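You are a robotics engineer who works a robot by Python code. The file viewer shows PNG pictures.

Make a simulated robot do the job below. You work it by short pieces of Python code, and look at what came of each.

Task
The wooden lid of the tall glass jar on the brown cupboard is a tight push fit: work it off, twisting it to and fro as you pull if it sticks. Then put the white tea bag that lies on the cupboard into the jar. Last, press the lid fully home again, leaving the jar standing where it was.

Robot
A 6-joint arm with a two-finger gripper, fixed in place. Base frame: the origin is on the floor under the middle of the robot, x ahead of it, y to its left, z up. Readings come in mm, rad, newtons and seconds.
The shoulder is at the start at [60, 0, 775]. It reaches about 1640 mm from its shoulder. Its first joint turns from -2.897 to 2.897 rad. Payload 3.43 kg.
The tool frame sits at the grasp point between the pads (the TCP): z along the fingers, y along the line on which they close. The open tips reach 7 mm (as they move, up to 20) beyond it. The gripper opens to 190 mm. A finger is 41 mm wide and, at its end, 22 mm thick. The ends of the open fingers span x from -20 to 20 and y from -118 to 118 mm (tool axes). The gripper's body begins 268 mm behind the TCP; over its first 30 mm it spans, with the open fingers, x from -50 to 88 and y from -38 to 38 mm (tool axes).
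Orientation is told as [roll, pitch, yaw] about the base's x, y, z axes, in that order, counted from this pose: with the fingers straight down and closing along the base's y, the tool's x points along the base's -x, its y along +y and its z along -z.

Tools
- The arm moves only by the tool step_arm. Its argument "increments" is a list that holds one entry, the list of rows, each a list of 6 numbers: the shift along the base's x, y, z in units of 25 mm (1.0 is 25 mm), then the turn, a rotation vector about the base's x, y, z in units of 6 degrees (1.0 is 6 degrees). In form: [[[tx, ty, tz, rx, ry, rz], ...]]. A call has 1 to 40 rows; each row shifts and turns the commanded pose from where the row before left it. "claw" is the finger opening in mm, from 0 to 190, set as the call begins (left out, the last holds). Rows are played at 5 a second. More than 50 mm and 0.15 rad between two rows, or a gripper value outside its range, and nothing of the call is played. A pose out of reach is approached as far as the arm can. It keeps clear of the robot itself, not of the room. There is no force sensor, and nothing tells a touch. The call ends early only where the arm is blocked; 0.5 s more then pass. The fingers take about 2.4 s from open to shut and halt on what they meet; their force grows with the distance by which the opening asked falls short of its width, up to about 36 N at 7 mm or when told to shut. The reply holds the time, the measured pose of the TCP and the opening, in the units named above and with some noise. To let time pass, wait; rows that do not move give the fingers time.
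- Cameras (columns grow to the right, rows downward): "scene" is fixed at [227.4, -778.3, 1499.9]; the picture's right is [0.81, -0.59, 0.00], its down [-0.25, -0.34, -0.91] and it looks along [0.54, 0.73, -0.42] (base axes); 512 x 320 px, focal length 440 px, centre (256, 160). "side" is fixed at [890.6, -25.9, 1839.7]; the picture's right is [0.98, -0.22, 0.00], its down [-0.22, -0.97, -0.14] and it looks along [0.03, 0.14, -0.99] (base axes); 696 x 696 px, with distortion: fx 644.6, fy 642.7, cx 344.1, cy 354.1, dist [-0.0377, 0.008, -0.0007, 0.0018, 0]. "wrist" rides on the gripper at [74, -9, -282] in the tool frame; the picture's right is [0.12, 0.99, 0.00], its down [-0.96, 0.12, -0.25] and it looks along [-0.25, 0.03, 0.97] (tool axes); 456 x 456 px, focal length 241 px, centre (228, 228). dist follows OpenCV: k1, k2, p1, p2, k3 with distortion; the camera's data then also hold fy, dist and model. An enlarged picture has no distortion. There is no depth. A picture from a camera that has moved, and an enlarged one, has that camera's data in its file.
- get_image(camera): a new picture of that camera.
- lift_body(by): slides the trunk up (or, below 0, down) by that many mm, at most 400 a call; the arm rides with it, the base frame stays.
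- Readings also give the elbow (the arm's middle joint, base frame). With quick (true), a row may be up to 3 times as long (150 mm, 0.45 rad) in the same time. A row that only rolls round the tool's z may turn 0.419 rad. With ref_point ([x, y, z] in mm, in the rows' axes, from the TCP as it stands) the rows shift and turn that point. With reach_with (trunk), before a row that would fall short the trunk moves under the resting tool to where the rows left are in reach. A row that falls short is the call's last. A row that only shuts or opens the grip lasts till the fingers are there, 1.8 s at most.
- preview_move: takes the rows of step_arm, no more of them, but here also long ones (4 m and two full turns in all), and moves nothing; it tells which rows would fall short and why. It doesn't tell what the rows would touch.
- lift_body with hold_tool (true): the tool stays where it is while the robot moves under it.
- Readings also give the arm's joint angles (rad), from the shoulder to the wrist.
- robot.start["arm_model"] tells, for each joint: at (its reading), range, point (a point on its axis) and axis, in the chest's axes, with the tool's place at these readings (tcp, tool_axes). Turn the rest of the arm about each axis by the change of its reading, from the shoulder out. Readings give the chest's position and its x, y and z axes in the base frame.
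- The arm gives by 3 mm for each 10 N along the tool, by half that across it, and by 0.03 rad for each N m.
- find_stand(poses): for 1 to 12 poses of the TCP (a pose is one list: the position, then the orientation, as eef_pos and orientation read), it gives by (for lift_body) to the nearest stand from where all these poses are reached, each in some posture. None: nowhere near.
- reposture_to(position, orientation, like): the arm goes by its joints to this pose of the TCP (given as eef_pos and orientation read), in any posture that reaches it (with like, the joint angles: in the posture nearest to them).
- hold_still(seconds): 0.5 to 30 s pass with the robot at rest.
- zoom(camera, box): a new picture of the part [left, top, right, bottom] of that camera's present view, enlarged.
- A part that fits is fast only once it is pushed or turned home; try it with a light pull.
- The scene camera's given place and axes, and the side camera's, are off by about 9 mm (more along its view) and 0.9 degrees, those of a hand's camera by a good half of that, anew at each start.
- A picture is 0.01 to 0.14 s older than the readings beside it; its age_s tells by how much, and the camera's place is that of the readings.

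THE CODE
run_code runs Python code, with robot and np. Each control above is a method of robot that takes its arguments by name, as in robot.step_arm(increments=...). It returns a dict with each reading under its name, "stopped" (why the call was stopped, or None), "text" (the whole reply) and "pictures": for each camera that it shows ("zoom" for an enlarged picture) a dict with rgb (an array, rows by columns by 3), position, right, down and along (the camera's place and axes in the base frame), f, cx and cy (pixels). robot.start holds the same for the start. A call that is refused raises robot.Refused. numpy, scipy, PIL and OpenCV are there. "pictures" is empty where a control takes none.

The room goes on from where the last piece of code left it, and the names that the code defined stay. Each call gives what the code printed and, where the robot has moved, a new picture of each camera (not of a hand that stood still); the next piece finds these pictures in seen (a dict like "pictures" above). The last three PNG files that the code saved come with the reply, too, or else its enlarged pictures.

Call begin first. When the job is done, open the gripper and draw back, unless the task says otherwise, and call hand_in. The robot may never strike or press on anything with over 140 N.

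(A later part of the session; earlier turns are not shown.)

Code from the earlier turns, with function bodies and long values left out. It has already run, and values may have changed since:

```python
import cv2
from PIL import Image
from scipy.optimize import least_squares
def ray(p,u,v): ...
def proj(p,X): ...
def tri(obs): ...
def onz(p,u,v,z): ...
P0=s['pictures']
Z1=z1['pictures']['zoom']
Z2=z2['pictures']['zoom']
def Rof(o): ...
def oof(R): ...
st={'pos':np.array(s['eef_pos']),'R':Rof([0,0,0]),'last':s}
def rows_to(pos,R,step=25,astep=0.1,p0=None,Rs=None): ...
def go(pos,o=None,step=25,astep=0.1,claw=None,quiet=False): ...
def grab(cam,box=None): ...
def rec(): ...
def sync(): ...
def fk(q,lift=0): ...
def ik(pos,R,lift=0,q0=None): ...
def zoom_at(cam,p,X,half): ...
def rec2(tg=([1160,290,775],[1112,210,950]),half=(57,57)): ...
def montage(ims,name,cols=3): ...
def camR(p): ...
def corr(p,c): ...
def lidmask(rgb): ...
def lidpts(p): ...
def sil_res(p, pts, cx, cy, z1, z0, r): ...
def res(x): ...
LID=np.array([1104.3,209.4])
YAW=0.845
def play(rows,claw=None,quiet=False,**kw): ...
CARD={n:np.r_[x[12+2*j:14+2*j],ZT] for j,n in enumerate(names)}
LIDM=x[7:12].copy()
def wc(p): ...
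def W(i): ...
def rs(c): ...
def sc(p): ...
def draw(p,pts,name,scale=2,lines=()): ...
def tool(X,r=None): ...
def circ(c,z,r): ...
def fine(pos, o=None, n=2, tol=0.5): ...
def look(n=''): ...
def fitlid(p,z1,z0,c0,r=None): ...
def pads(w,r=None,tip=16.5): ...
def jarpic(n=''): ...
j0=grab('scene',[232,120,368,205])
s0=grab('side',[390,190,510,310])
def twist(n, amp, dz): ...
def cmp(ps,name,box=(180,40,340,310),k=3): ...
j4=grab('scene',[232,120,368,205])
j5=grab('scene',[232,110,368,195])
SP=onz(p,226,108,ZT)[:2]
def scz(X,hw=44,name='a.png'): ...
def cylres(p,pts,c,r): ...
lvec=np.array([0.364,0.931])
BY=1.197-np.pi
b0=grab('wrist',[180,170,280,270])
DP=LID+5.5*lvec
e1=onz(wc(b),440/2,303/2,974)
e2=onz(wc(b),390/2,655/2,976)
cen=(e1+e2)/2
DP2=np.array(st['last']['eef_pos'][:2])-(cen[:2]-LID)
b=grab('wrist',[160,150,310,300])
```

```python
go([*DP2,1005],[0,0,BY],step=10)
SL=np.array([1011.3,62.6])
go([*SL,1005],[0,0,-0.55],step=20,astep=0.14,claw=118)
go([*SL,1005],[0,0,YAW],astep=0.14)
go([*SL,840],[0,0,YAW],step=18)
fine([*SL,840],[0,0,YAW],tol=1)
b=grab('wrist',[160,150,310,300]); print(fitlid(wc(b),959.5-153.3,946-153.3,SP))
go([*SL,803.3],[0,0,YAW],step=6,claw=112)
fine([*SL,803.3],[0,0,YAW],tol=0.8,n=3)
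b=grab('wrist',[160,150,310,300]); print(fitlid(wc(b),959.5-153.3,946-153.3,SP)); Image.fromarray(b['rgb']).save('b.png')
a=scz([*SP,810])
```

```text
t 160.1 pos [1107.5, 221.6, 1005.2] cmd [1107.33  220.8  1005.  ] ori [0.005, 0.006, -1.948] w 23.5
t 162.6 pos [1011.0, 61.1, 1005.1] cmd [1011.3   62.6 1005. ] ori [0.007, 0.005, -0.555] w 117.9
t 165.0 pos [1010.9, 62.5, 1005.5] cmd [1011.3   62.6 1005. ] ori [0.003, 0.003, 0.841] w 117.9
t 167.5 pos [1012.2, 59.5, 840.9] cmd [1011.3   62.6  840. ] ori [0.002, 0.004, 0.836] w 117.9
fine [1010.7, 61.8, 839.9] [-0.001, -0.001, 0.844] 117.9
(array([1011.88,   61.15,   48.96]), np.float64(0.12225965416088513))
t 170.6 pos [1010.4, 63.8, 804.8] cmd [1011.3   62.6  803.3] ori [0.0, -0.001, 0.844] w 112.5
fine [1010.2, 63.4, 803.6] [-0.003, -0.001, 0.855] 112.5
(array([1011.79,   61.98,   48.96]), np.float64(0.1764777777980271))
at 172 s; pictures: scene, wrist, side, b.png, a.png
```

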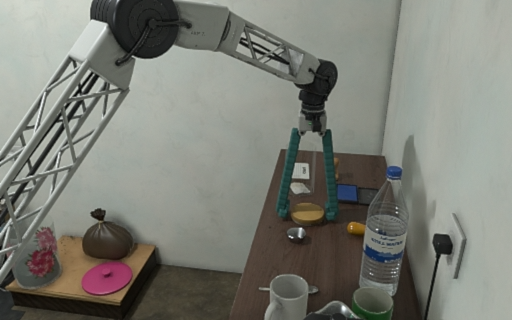

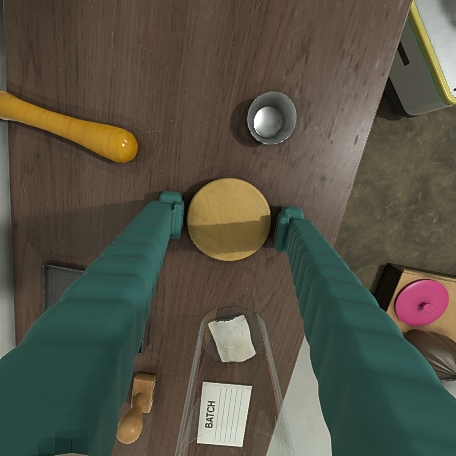

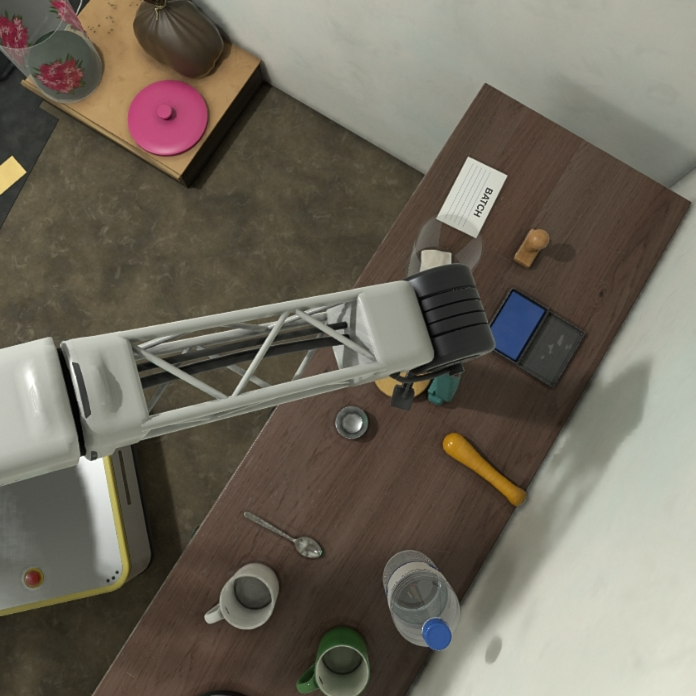

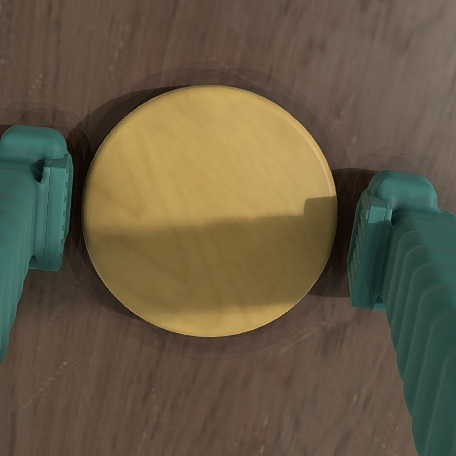

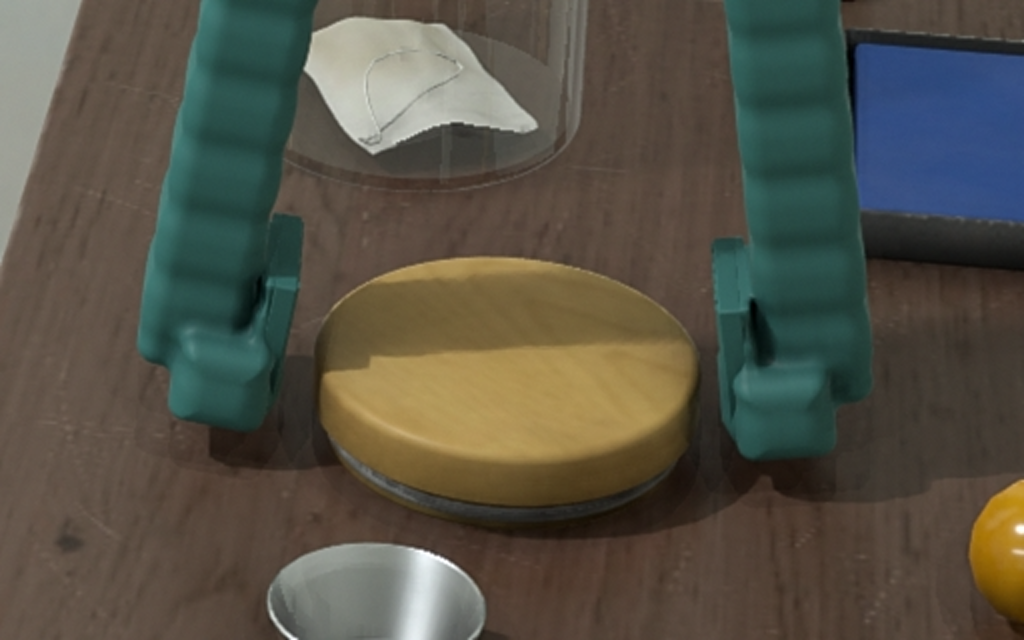

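```python
play([[0]*6]*2,claw=103); play([[0]*6]*2,claw=97); play([[0]*6]*3,claw=85)
G2=dict(st['last'])
go([*SL,830],[0,0,YAW],step=6)
go([*SL,1005],[0,0,YAW],step=18)
go([*LID,1005],[0,0,YAW],step=15)
go([*LID,985],[0,0,YAW],step=5)
fine([*LID,985],[0,0,YAW],tol=0.8,n=3)
def inhand():
    r=robot.hold_still(seconds=0.5); st['last']=r
    b=grab('wrist',[160,150,310,300]); z=r['eef_pos'][2]
    v,e=fitlid(wc(b),z+3.2,z-10.3,r['eef_pos'][:2]); print('lid',v,'rel',v[:2]-r['eef_pos'][:2],e); return b
b=inhand(); draw(wc(b),[],'b.png',2,[circ(LID,945,49.2)])
a=grab('scene',[258,118,344,172]); Image.fromarray(cv2.resize(a['rgb'],None,fx=2,fy=2,interpolation=cv2.INTER_CUBIC)).save('a.png')
j8=grab('scene',[232,110,368,195]); cmp([j5,j8],'c.png',box=(180,0,340,320),k=3)
```

```text
t 173.3 pos [1010.3, 63.4, 803.4] cmd [1011.3   62.6  803.3] ori [-0.003, -0.001, 0.855] w 103.1
t 174.3 pos [1010.6, 63.6, 803.7] cmd [1011.3   62.6  803.3] ori [-0.001, 0.001, 0.855] w 99.6
t 175.7 pos [1010.5, 63.2, 803.4] cmd [1011.3   62.6  803.3] ori [-0.001, 0.001, 0.855] w 99.6
t 177.2 pos [1011.5, 63.0, 828.1] cmd [1011.3   62.6  830. ] ori [-0.001, 0.001, 0.855] w 99.6
t 179.6 pos [1010.9, 64.3, 1004.5] cmd [1011.3   62.6 1005. ] ori [-0.003, 0.001, 0.855] w 99.6
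t 182.4 pos [1102.8, 208.8, 1005.6] cmd [1104.3  209.4 1005. ] ori [-0.003, 0.001, 0.855] w 99.6
t 183.9 pos [1104.7, 208.7, 984.6] cmd [1104.3  209.4  985. ] ori [-0.001, 0.001, 0.855] w 99.6
fine [1103.4, 209.0, 985.3] [0.0, -0.008, 0.849] 99.6
lid [1103.94  207.36   48.64] rel [ 0.64 -1.64] 0.22019078014787752
at 186 s; pictures: scene, wrist, side, b.png, a.png, c.png
```

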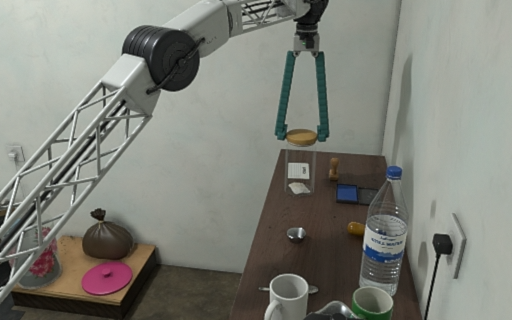

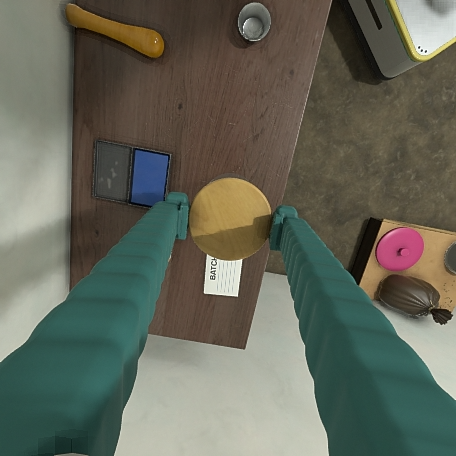

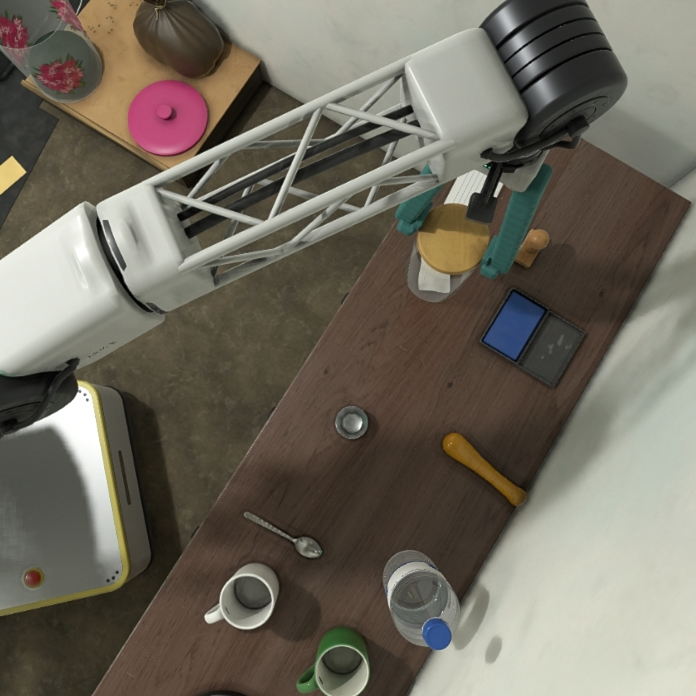

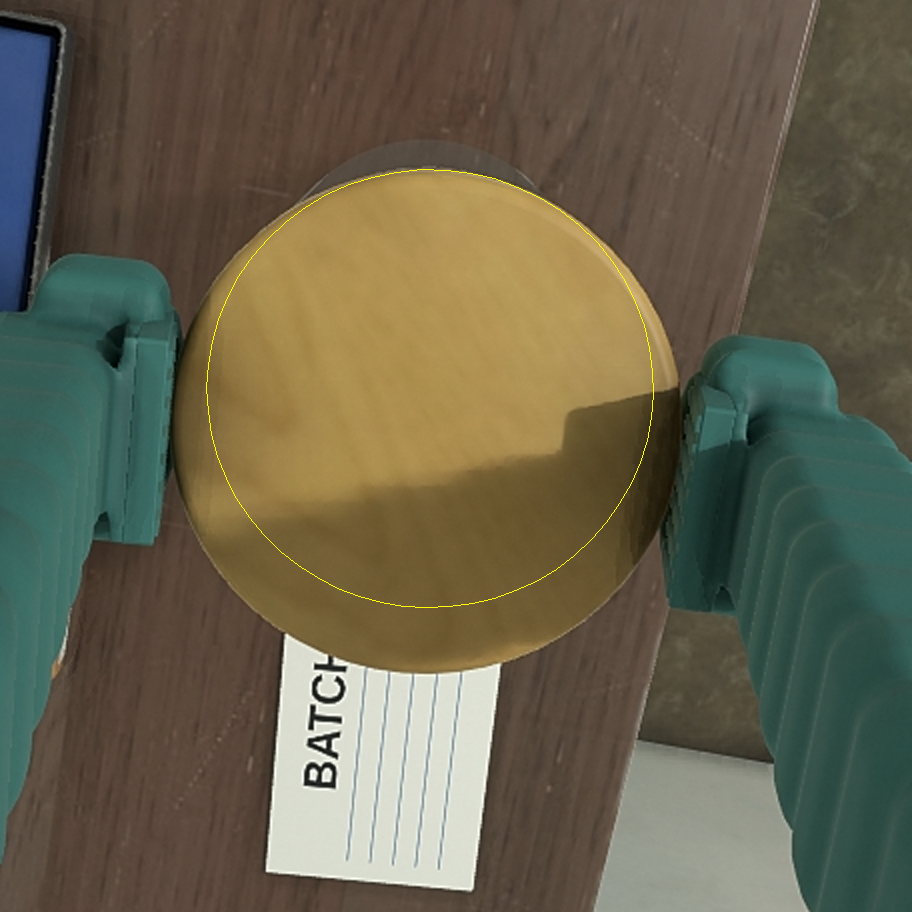

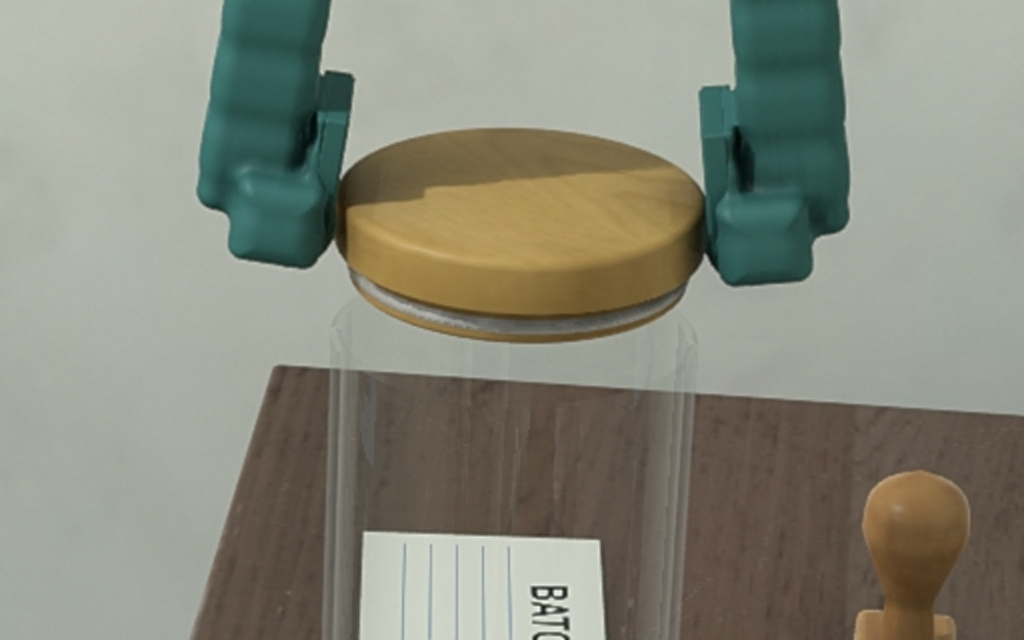

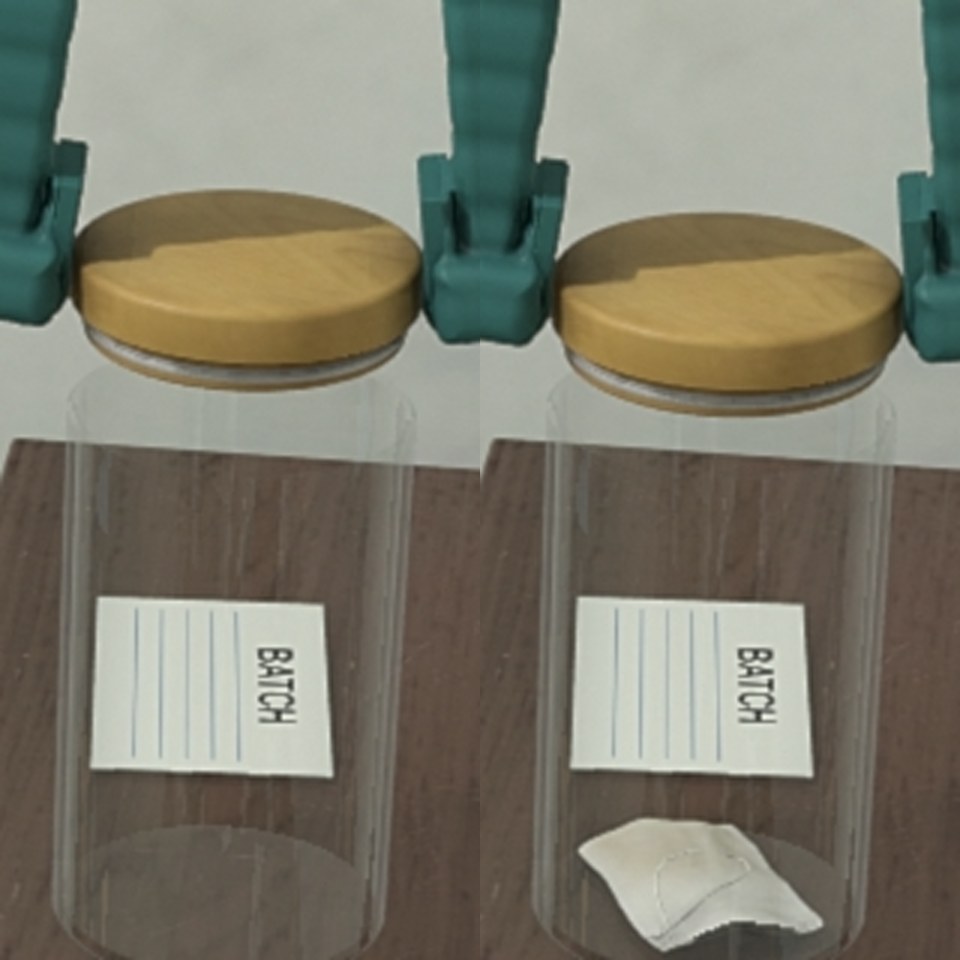

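```python
T=np.array([1105.5,210.5])
go([*T,973],[0,0,YAW],step=4); fine([*T,973],[0,0,YAW],tol=0.8,n=3)
# calibrate side camera locally on card corners + lid
def sidefit():
    sl=lidpts(Z2)[::6]
    def f(c):
        p=corr(Z2,c); out=list(sil_res(p,sl,*LIDM)/1.5)
        out+=list((proj(p,CARD['TL'])[0]-[597,24])/1.5)
        return np.r_[out,c[:3]/9,c[3:]/0.015]
    return least_squares(f,np.zeros(6),loss='soft_l1',x_scale='jac').x
CD=sidefit(); print(CD[:3],CD[3:]*1000)
def lid3(ps,pc,z0=955):
    A=lidpts(ps)[::5];B=lidpts(pc)[::3]
    def f(v): return np.r_[sil_res(corr(ps,CD),A,v[0],v[1],959.5+v[2],946+v[2],v[3]),sil_res(sc(pc),B,v[0],v[1],959.5+v[2],946+v[2],v[4])]
    so=least_squares(f,[*LID,z0,49.2,49.2],loss='cauchy',f_scale=0.5); return so.x,round(float(np.median(np.abs(so.fun))),2)
print('orig',lid3(s0,j0,0))
sN=grab('side',[390,190,510,310]); jN=grab('scene',[232,120,368,205])
print('now',lid3(sN,jN,17))
montage([s0['rgb'],sN['rgb']],'m.png',2); cmp([j0,j4,jN],'c.png')
```

```text
t 187.3 pos [1103.7, 209.9, 973.8] cmd [1105.5  210.5  973. ] ori [0.0, -0.008, 0.85] w 99.6
fine [1103.2, 210.5, 973.1] [-0.001, -0.005, 0.84] 99.6
[ 3.89  0.44 -3.22] [-8.99  1.03  2.26]
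orig (array([1104.13,  209.52,   -0.17,   49.08,   48.67]), 0.32)
now (array([1103.41,  210.17,   16.17,   49.1 ,   48.78]), 0.54)
at 189 s; pictures: scene, wrist, side, m.png, c.png
```

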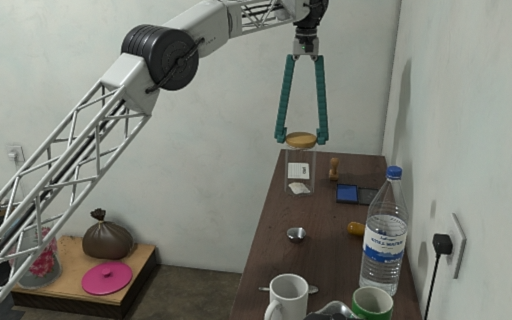

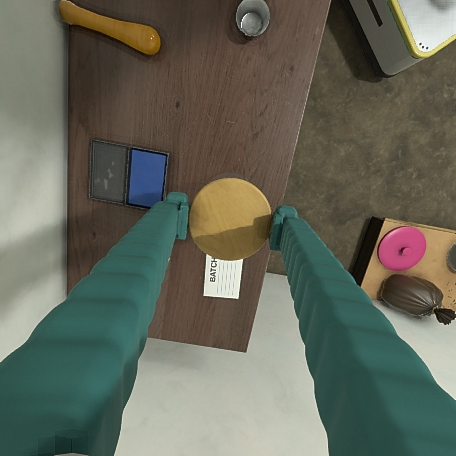

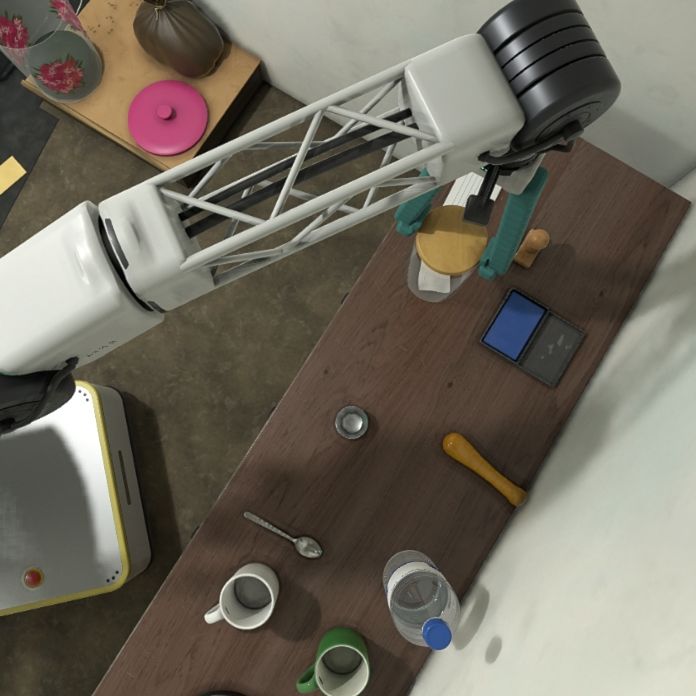

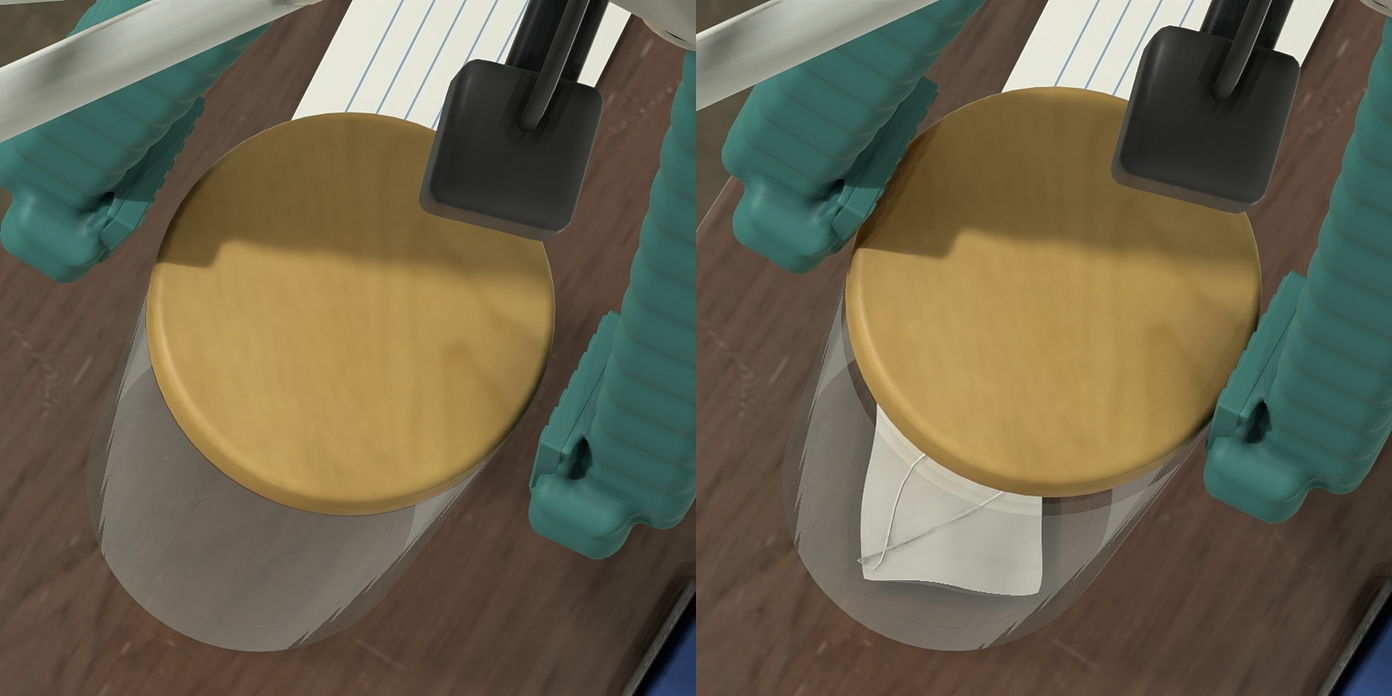

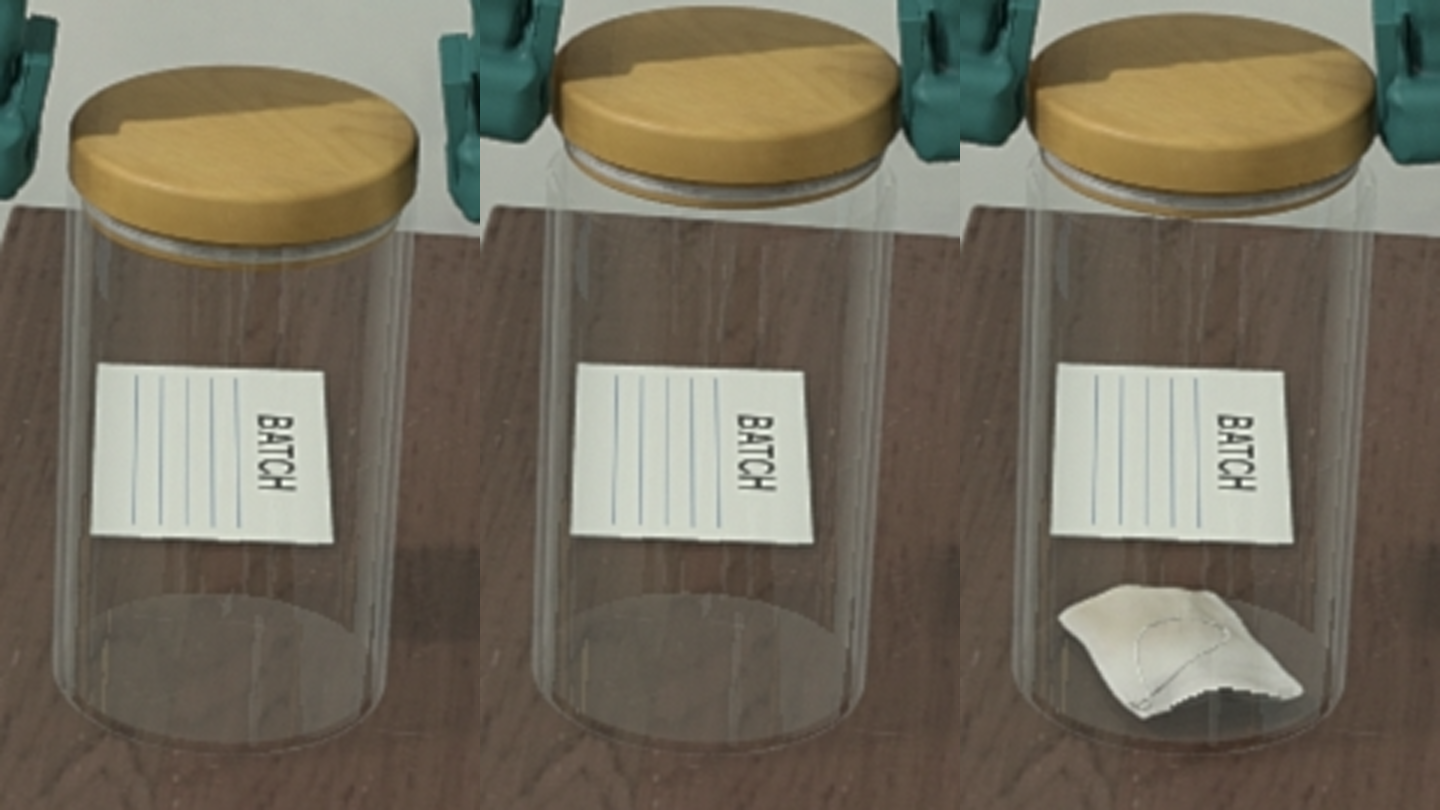

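```python
play([[0.7/25,-0.6/25,-1/25,0,0,0],[0]*6])
for k in range(5):
    r=play([[0,0,-1/25,0,0,0]]*2+[[0]*6],quiet=True); print(st['pos'][2],r['eef_pos'],r['orientation'],r['width'])
sN=grab('side',[390,190,510,310]); jN=grab('scene',[232,120,368,205])
print('now',lid3(sN,jN,6)); cmp([j0,jN],'c.png')
```

```text
t 189.6 pos [1105.8, 209.5, 972.6] cmd [1106.2  209.9  972. ] ori [0.001, -0.005, 0.84] w 99.6
970.0 [1105.6, 209.9, 971.9] [-0.001, -0.005, 0.84] 99.6
968.0 [1104.7, 209.8, 967.2] [0.001, -0.005, 0.84] 99.6
966.0 [1105.9, 210.0, 965.8] [-0.001, -0.005, 0.84] 99.6
964.0 [1106.6, 209.2, 964.0] [-0.001, -0.005, 0.84] 99.6
962.0 [1104.6, 209.7, 961.5] [-0.001, -0.005, 0.84] 99.6
now (array([1104.75,  210.07,    4.42,   49.08,   49.39]), 0.35)
at 193 s; pictures: scene, wrist, side, c.png
```

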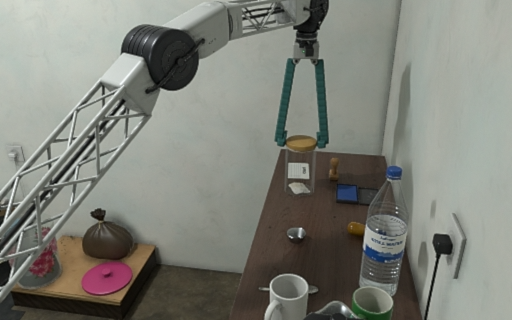

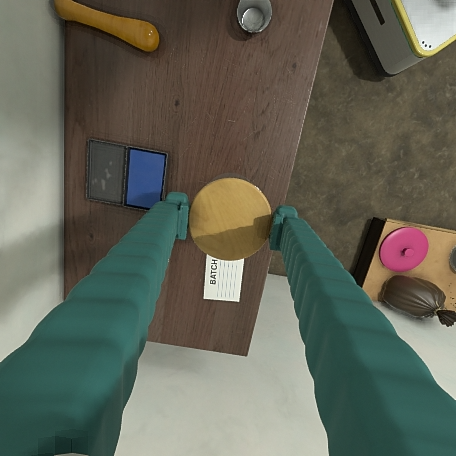

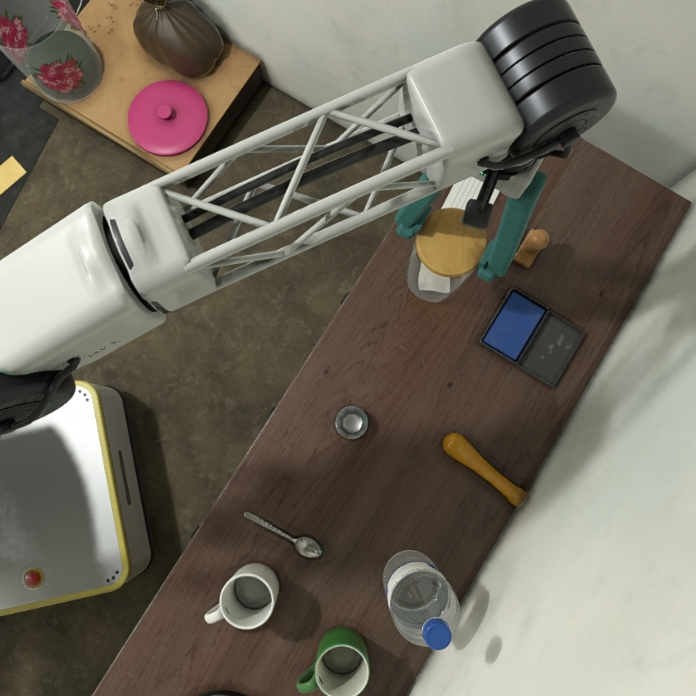

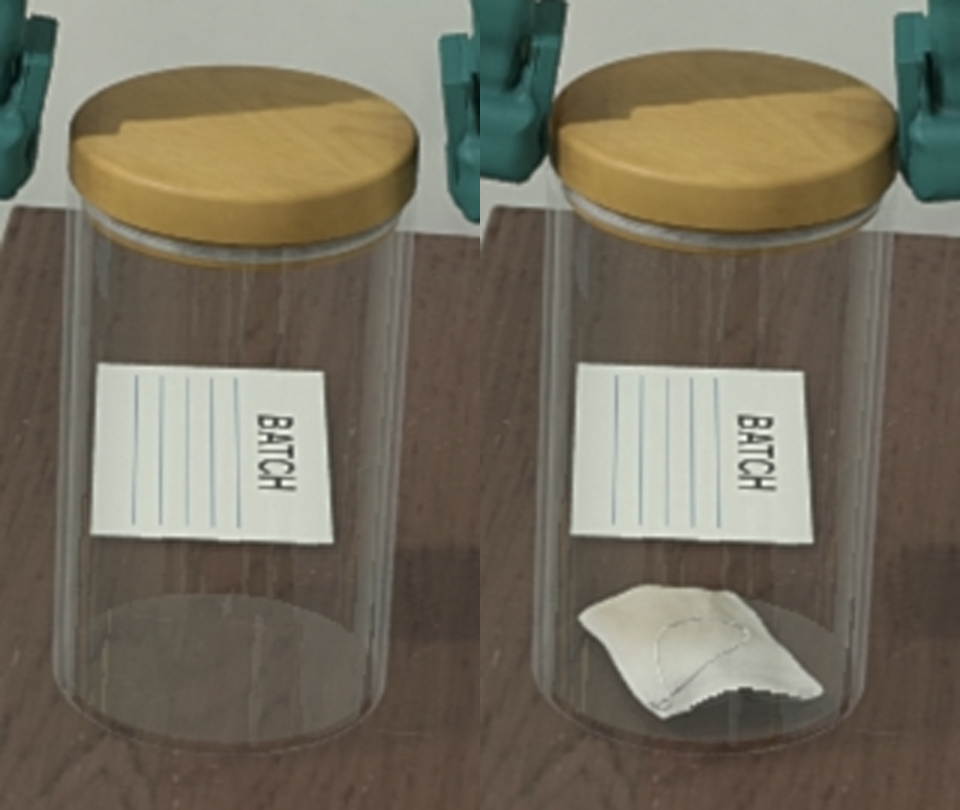

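```python
for k in range(5):
    r=play([[0,0,-1/25,0,0,0]]*2+[[0]*6],quiet=True)
    sN=grab('side',[390,190,510,310]); jN=grab('scene',[232,120,368,205])
    print(st['pos'][2],r['eef_pos'],r['orientation'],r['width'],lid3(sN,jN,2))
cmp([j0,jN],'c.png')
```

```text
960.0 [1105.6, 210.5, 959.6] [-0.001, -0.005, 0.84] 99.6 (array([1104.97,  209.85,    1.65,   49.08,   49.42]), 0.35)
958.0 [1104.7, 210.5, 957.7] [-0.001, -0.004, 0.84] 99.6 (array([1104.13,  209.89,   -0.32,   49.05,   48.88]), 0.39)
956.0 [1104.7, 210.5, 957.6] [-0.002, -0.004, 0.84] 99.6 (array([1104.12,  209.86,   -0.39,   49.04,   48.9 ]), 0.36)
954.0 [1104.7, 210.5, 957.6] [-0.002, -0.005, 0.84] 99.6 (array([1104.1 ,  209.86,   -0.49,   49.03,   48.75]), 0.39)
952.0 [1104.8, 210.5, 957.6] [-0.002, -0.005, 0.84] 99.6 (array([1104.16,  209.95,   -0.38,   49.03,   48.8 ]), 0.32)
at 197 s; pictures: scene, wrist, side, c.png
```

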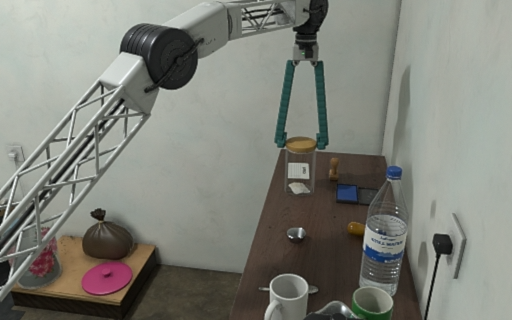

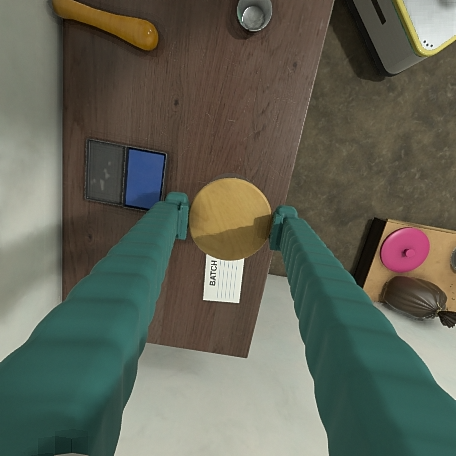

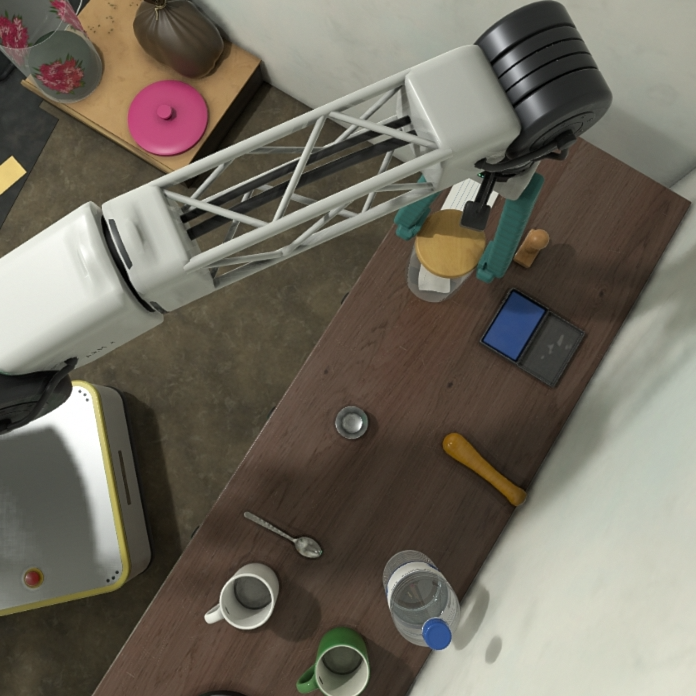

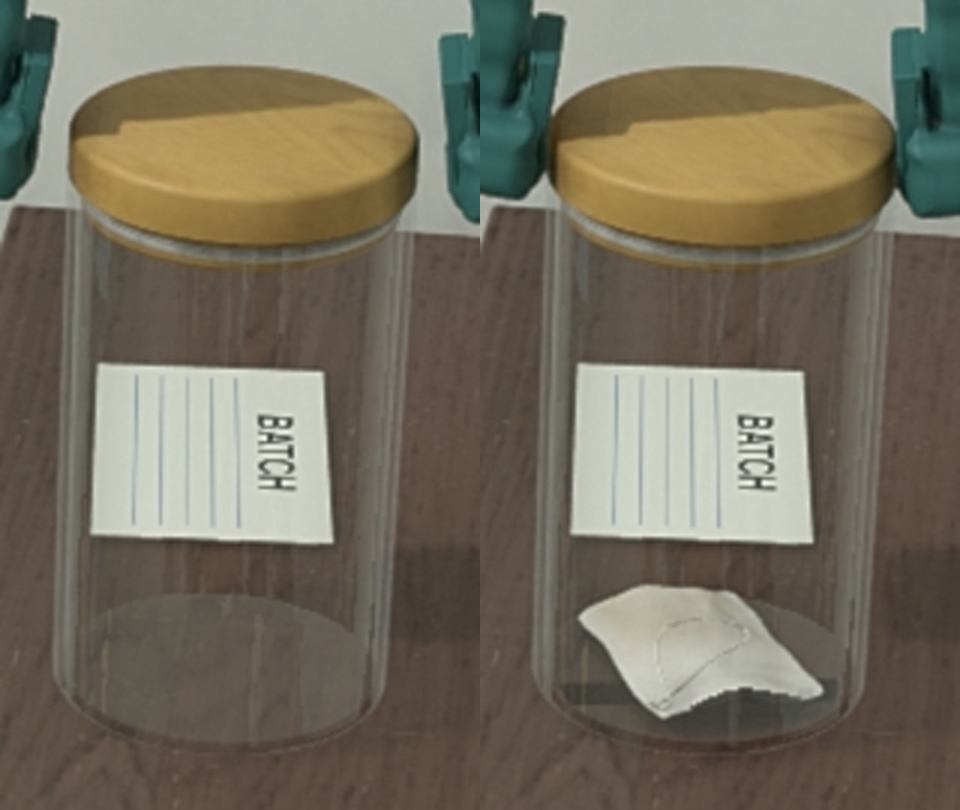

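```python
play([[0,0,2/25,0,0,0]]*2+[[0]*6])
play([[0]*6]*3,claw=125)
sync()
go([*LID,1015],[0,0,YAW],step=8)
go([880,230,1080],[0,0,0.3],step=20,claw=190)
robot.hold_still(seconds=2)
sN=grab('side',[390,190,510,310]); jN=grab('scene',[232,120,368,205])
print('orig',lid3(s0,j0,0)); print('final',lid3(sN,jN,0))
zf=grab('scene',[260,120,360,220])
print('start zoom',lid3(Z2,Z1,0),'final same zoom',lid3(grab('side',[380,170,520,330]),zf,0))
cmp([Z1,zf],'c.png',box=(150,30,310,270),k=4)
fs=grab('side'); montage([P0['side']['rgb'],fs['rgb']],'m.png',2)
```

```text
t 197.5 pos [1104.8, 210.5, 957.6] cmd [1106.2  209.9  956. ] ori [-0.002, -0.005, 0.84] w 99.6
t 198.7 pos [1104.3, 210.1, 955.5] cmd [1106.2  209.9  956. ] ori [-0.002, -0.005, 0.84] w 125.0
t 200.8 pos [1103.8, 210.4, 1013.5] cmd [1104.3  209.4 1015. ] ori [0.005, 0.001, 0.849] w 125.0
t 203.7 pos [880.0, 232.3, 1079.1] cmd [ 880.  230. 1080.] ori [0.004, 0.0, 0.309] w 190.2
orig (array([1104.13,  209.52,   -0.17,   49.08,   48.67]), 0.32)
final (array([1104.25,  209.68,    0.39,   49.17,   49.33]), 0.12)
start zoom (array([1104.11,  209.21,    0.66,   49.17,   48.94]), 0.15) final same zoom (array([1104.27,  209.62,    0.37,   49.08,   48.77]), 0.15)
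at 206 s; pictures: scene, wrist, side, c.png, m.png
```

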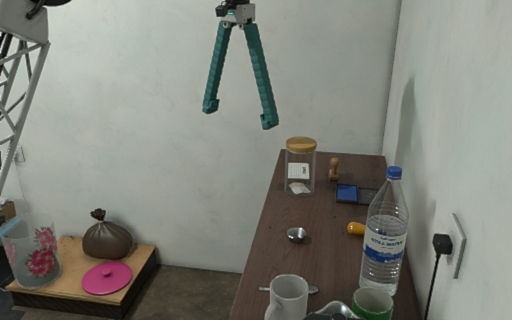

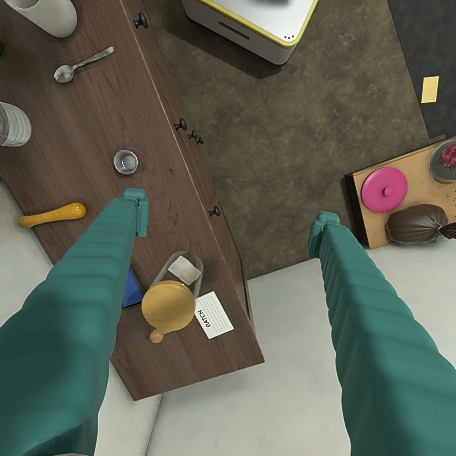

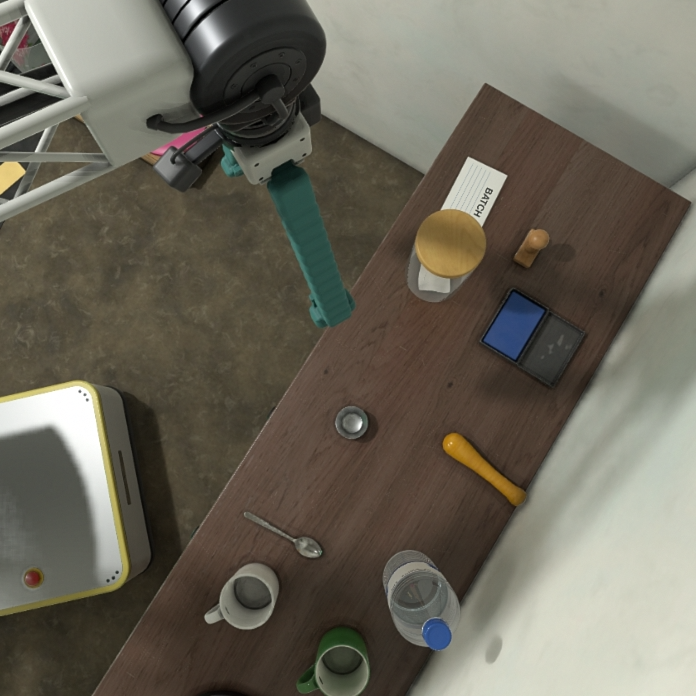

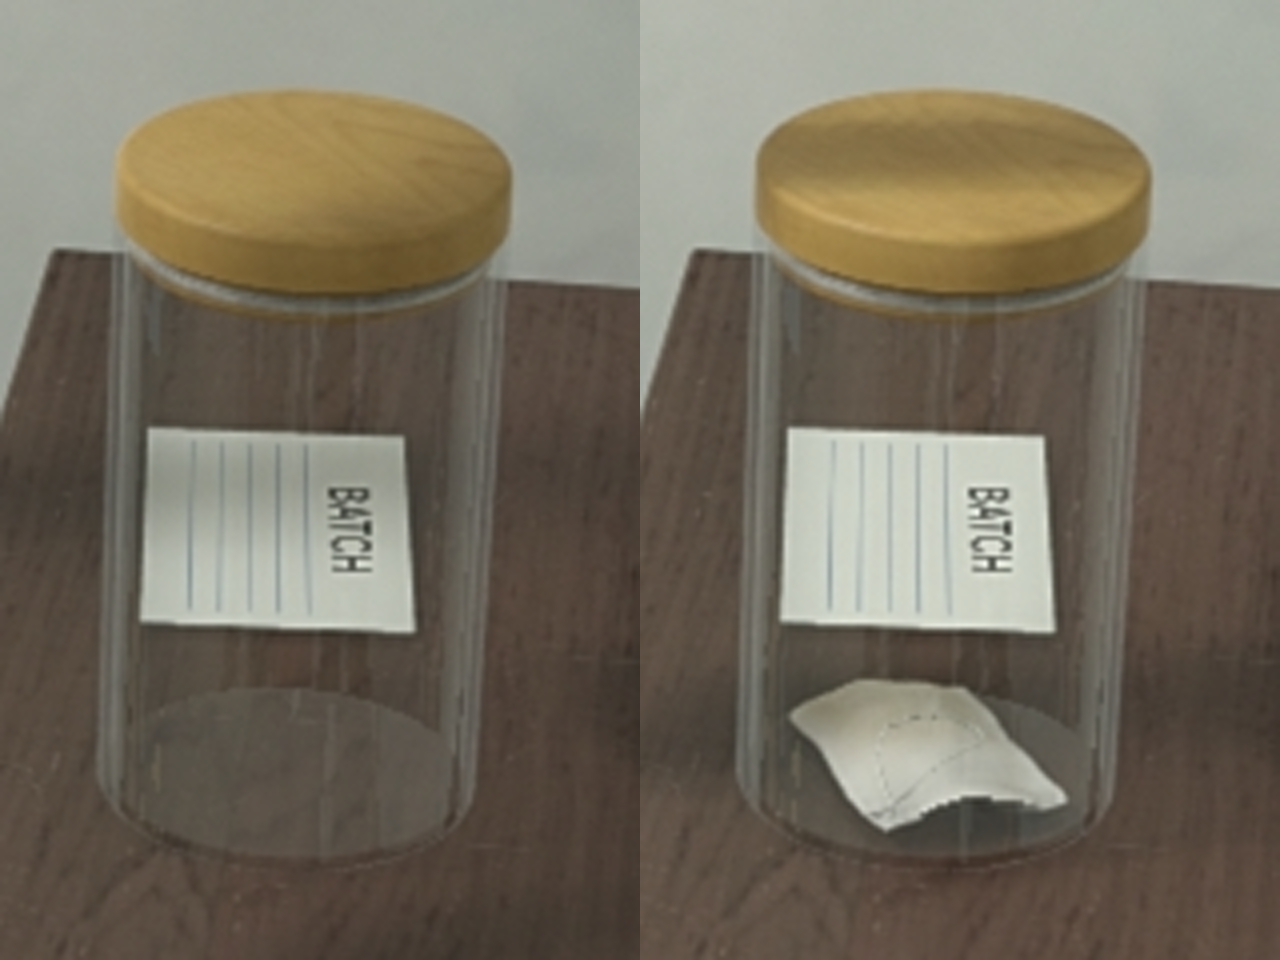

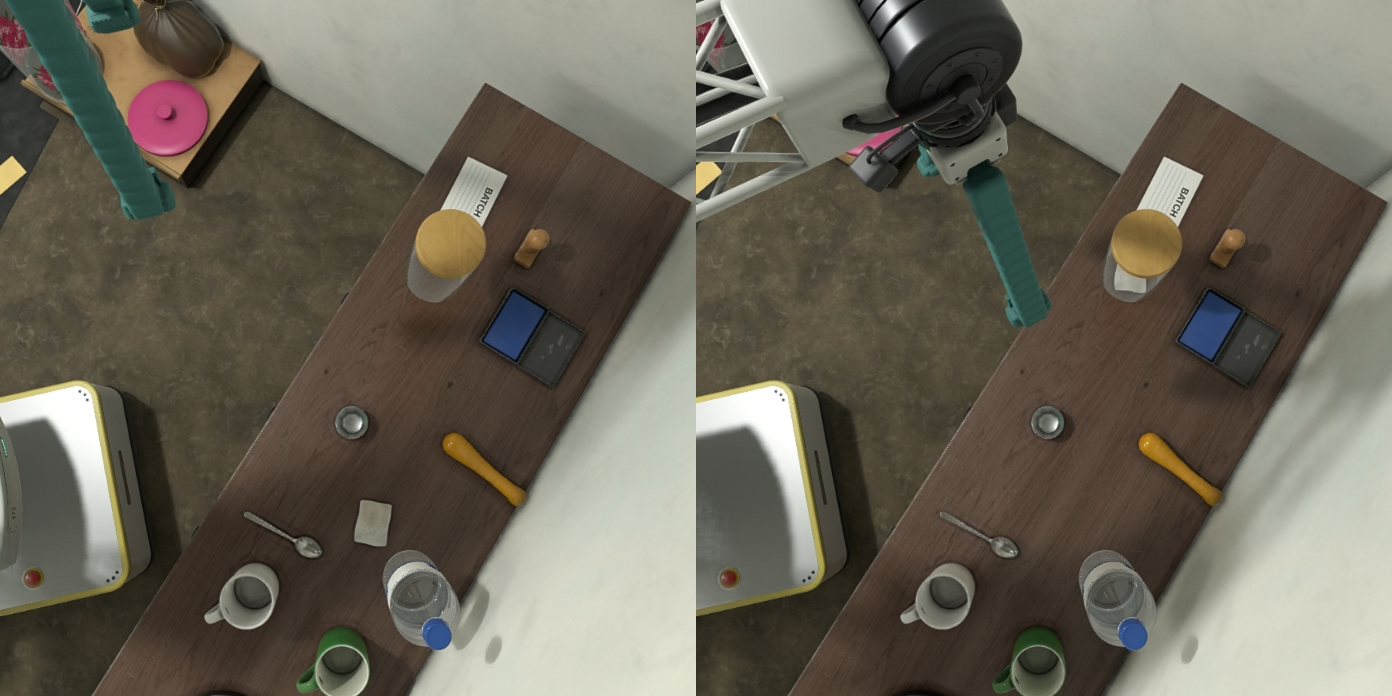

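Request:
hand_in()

```text
Handed in.
```

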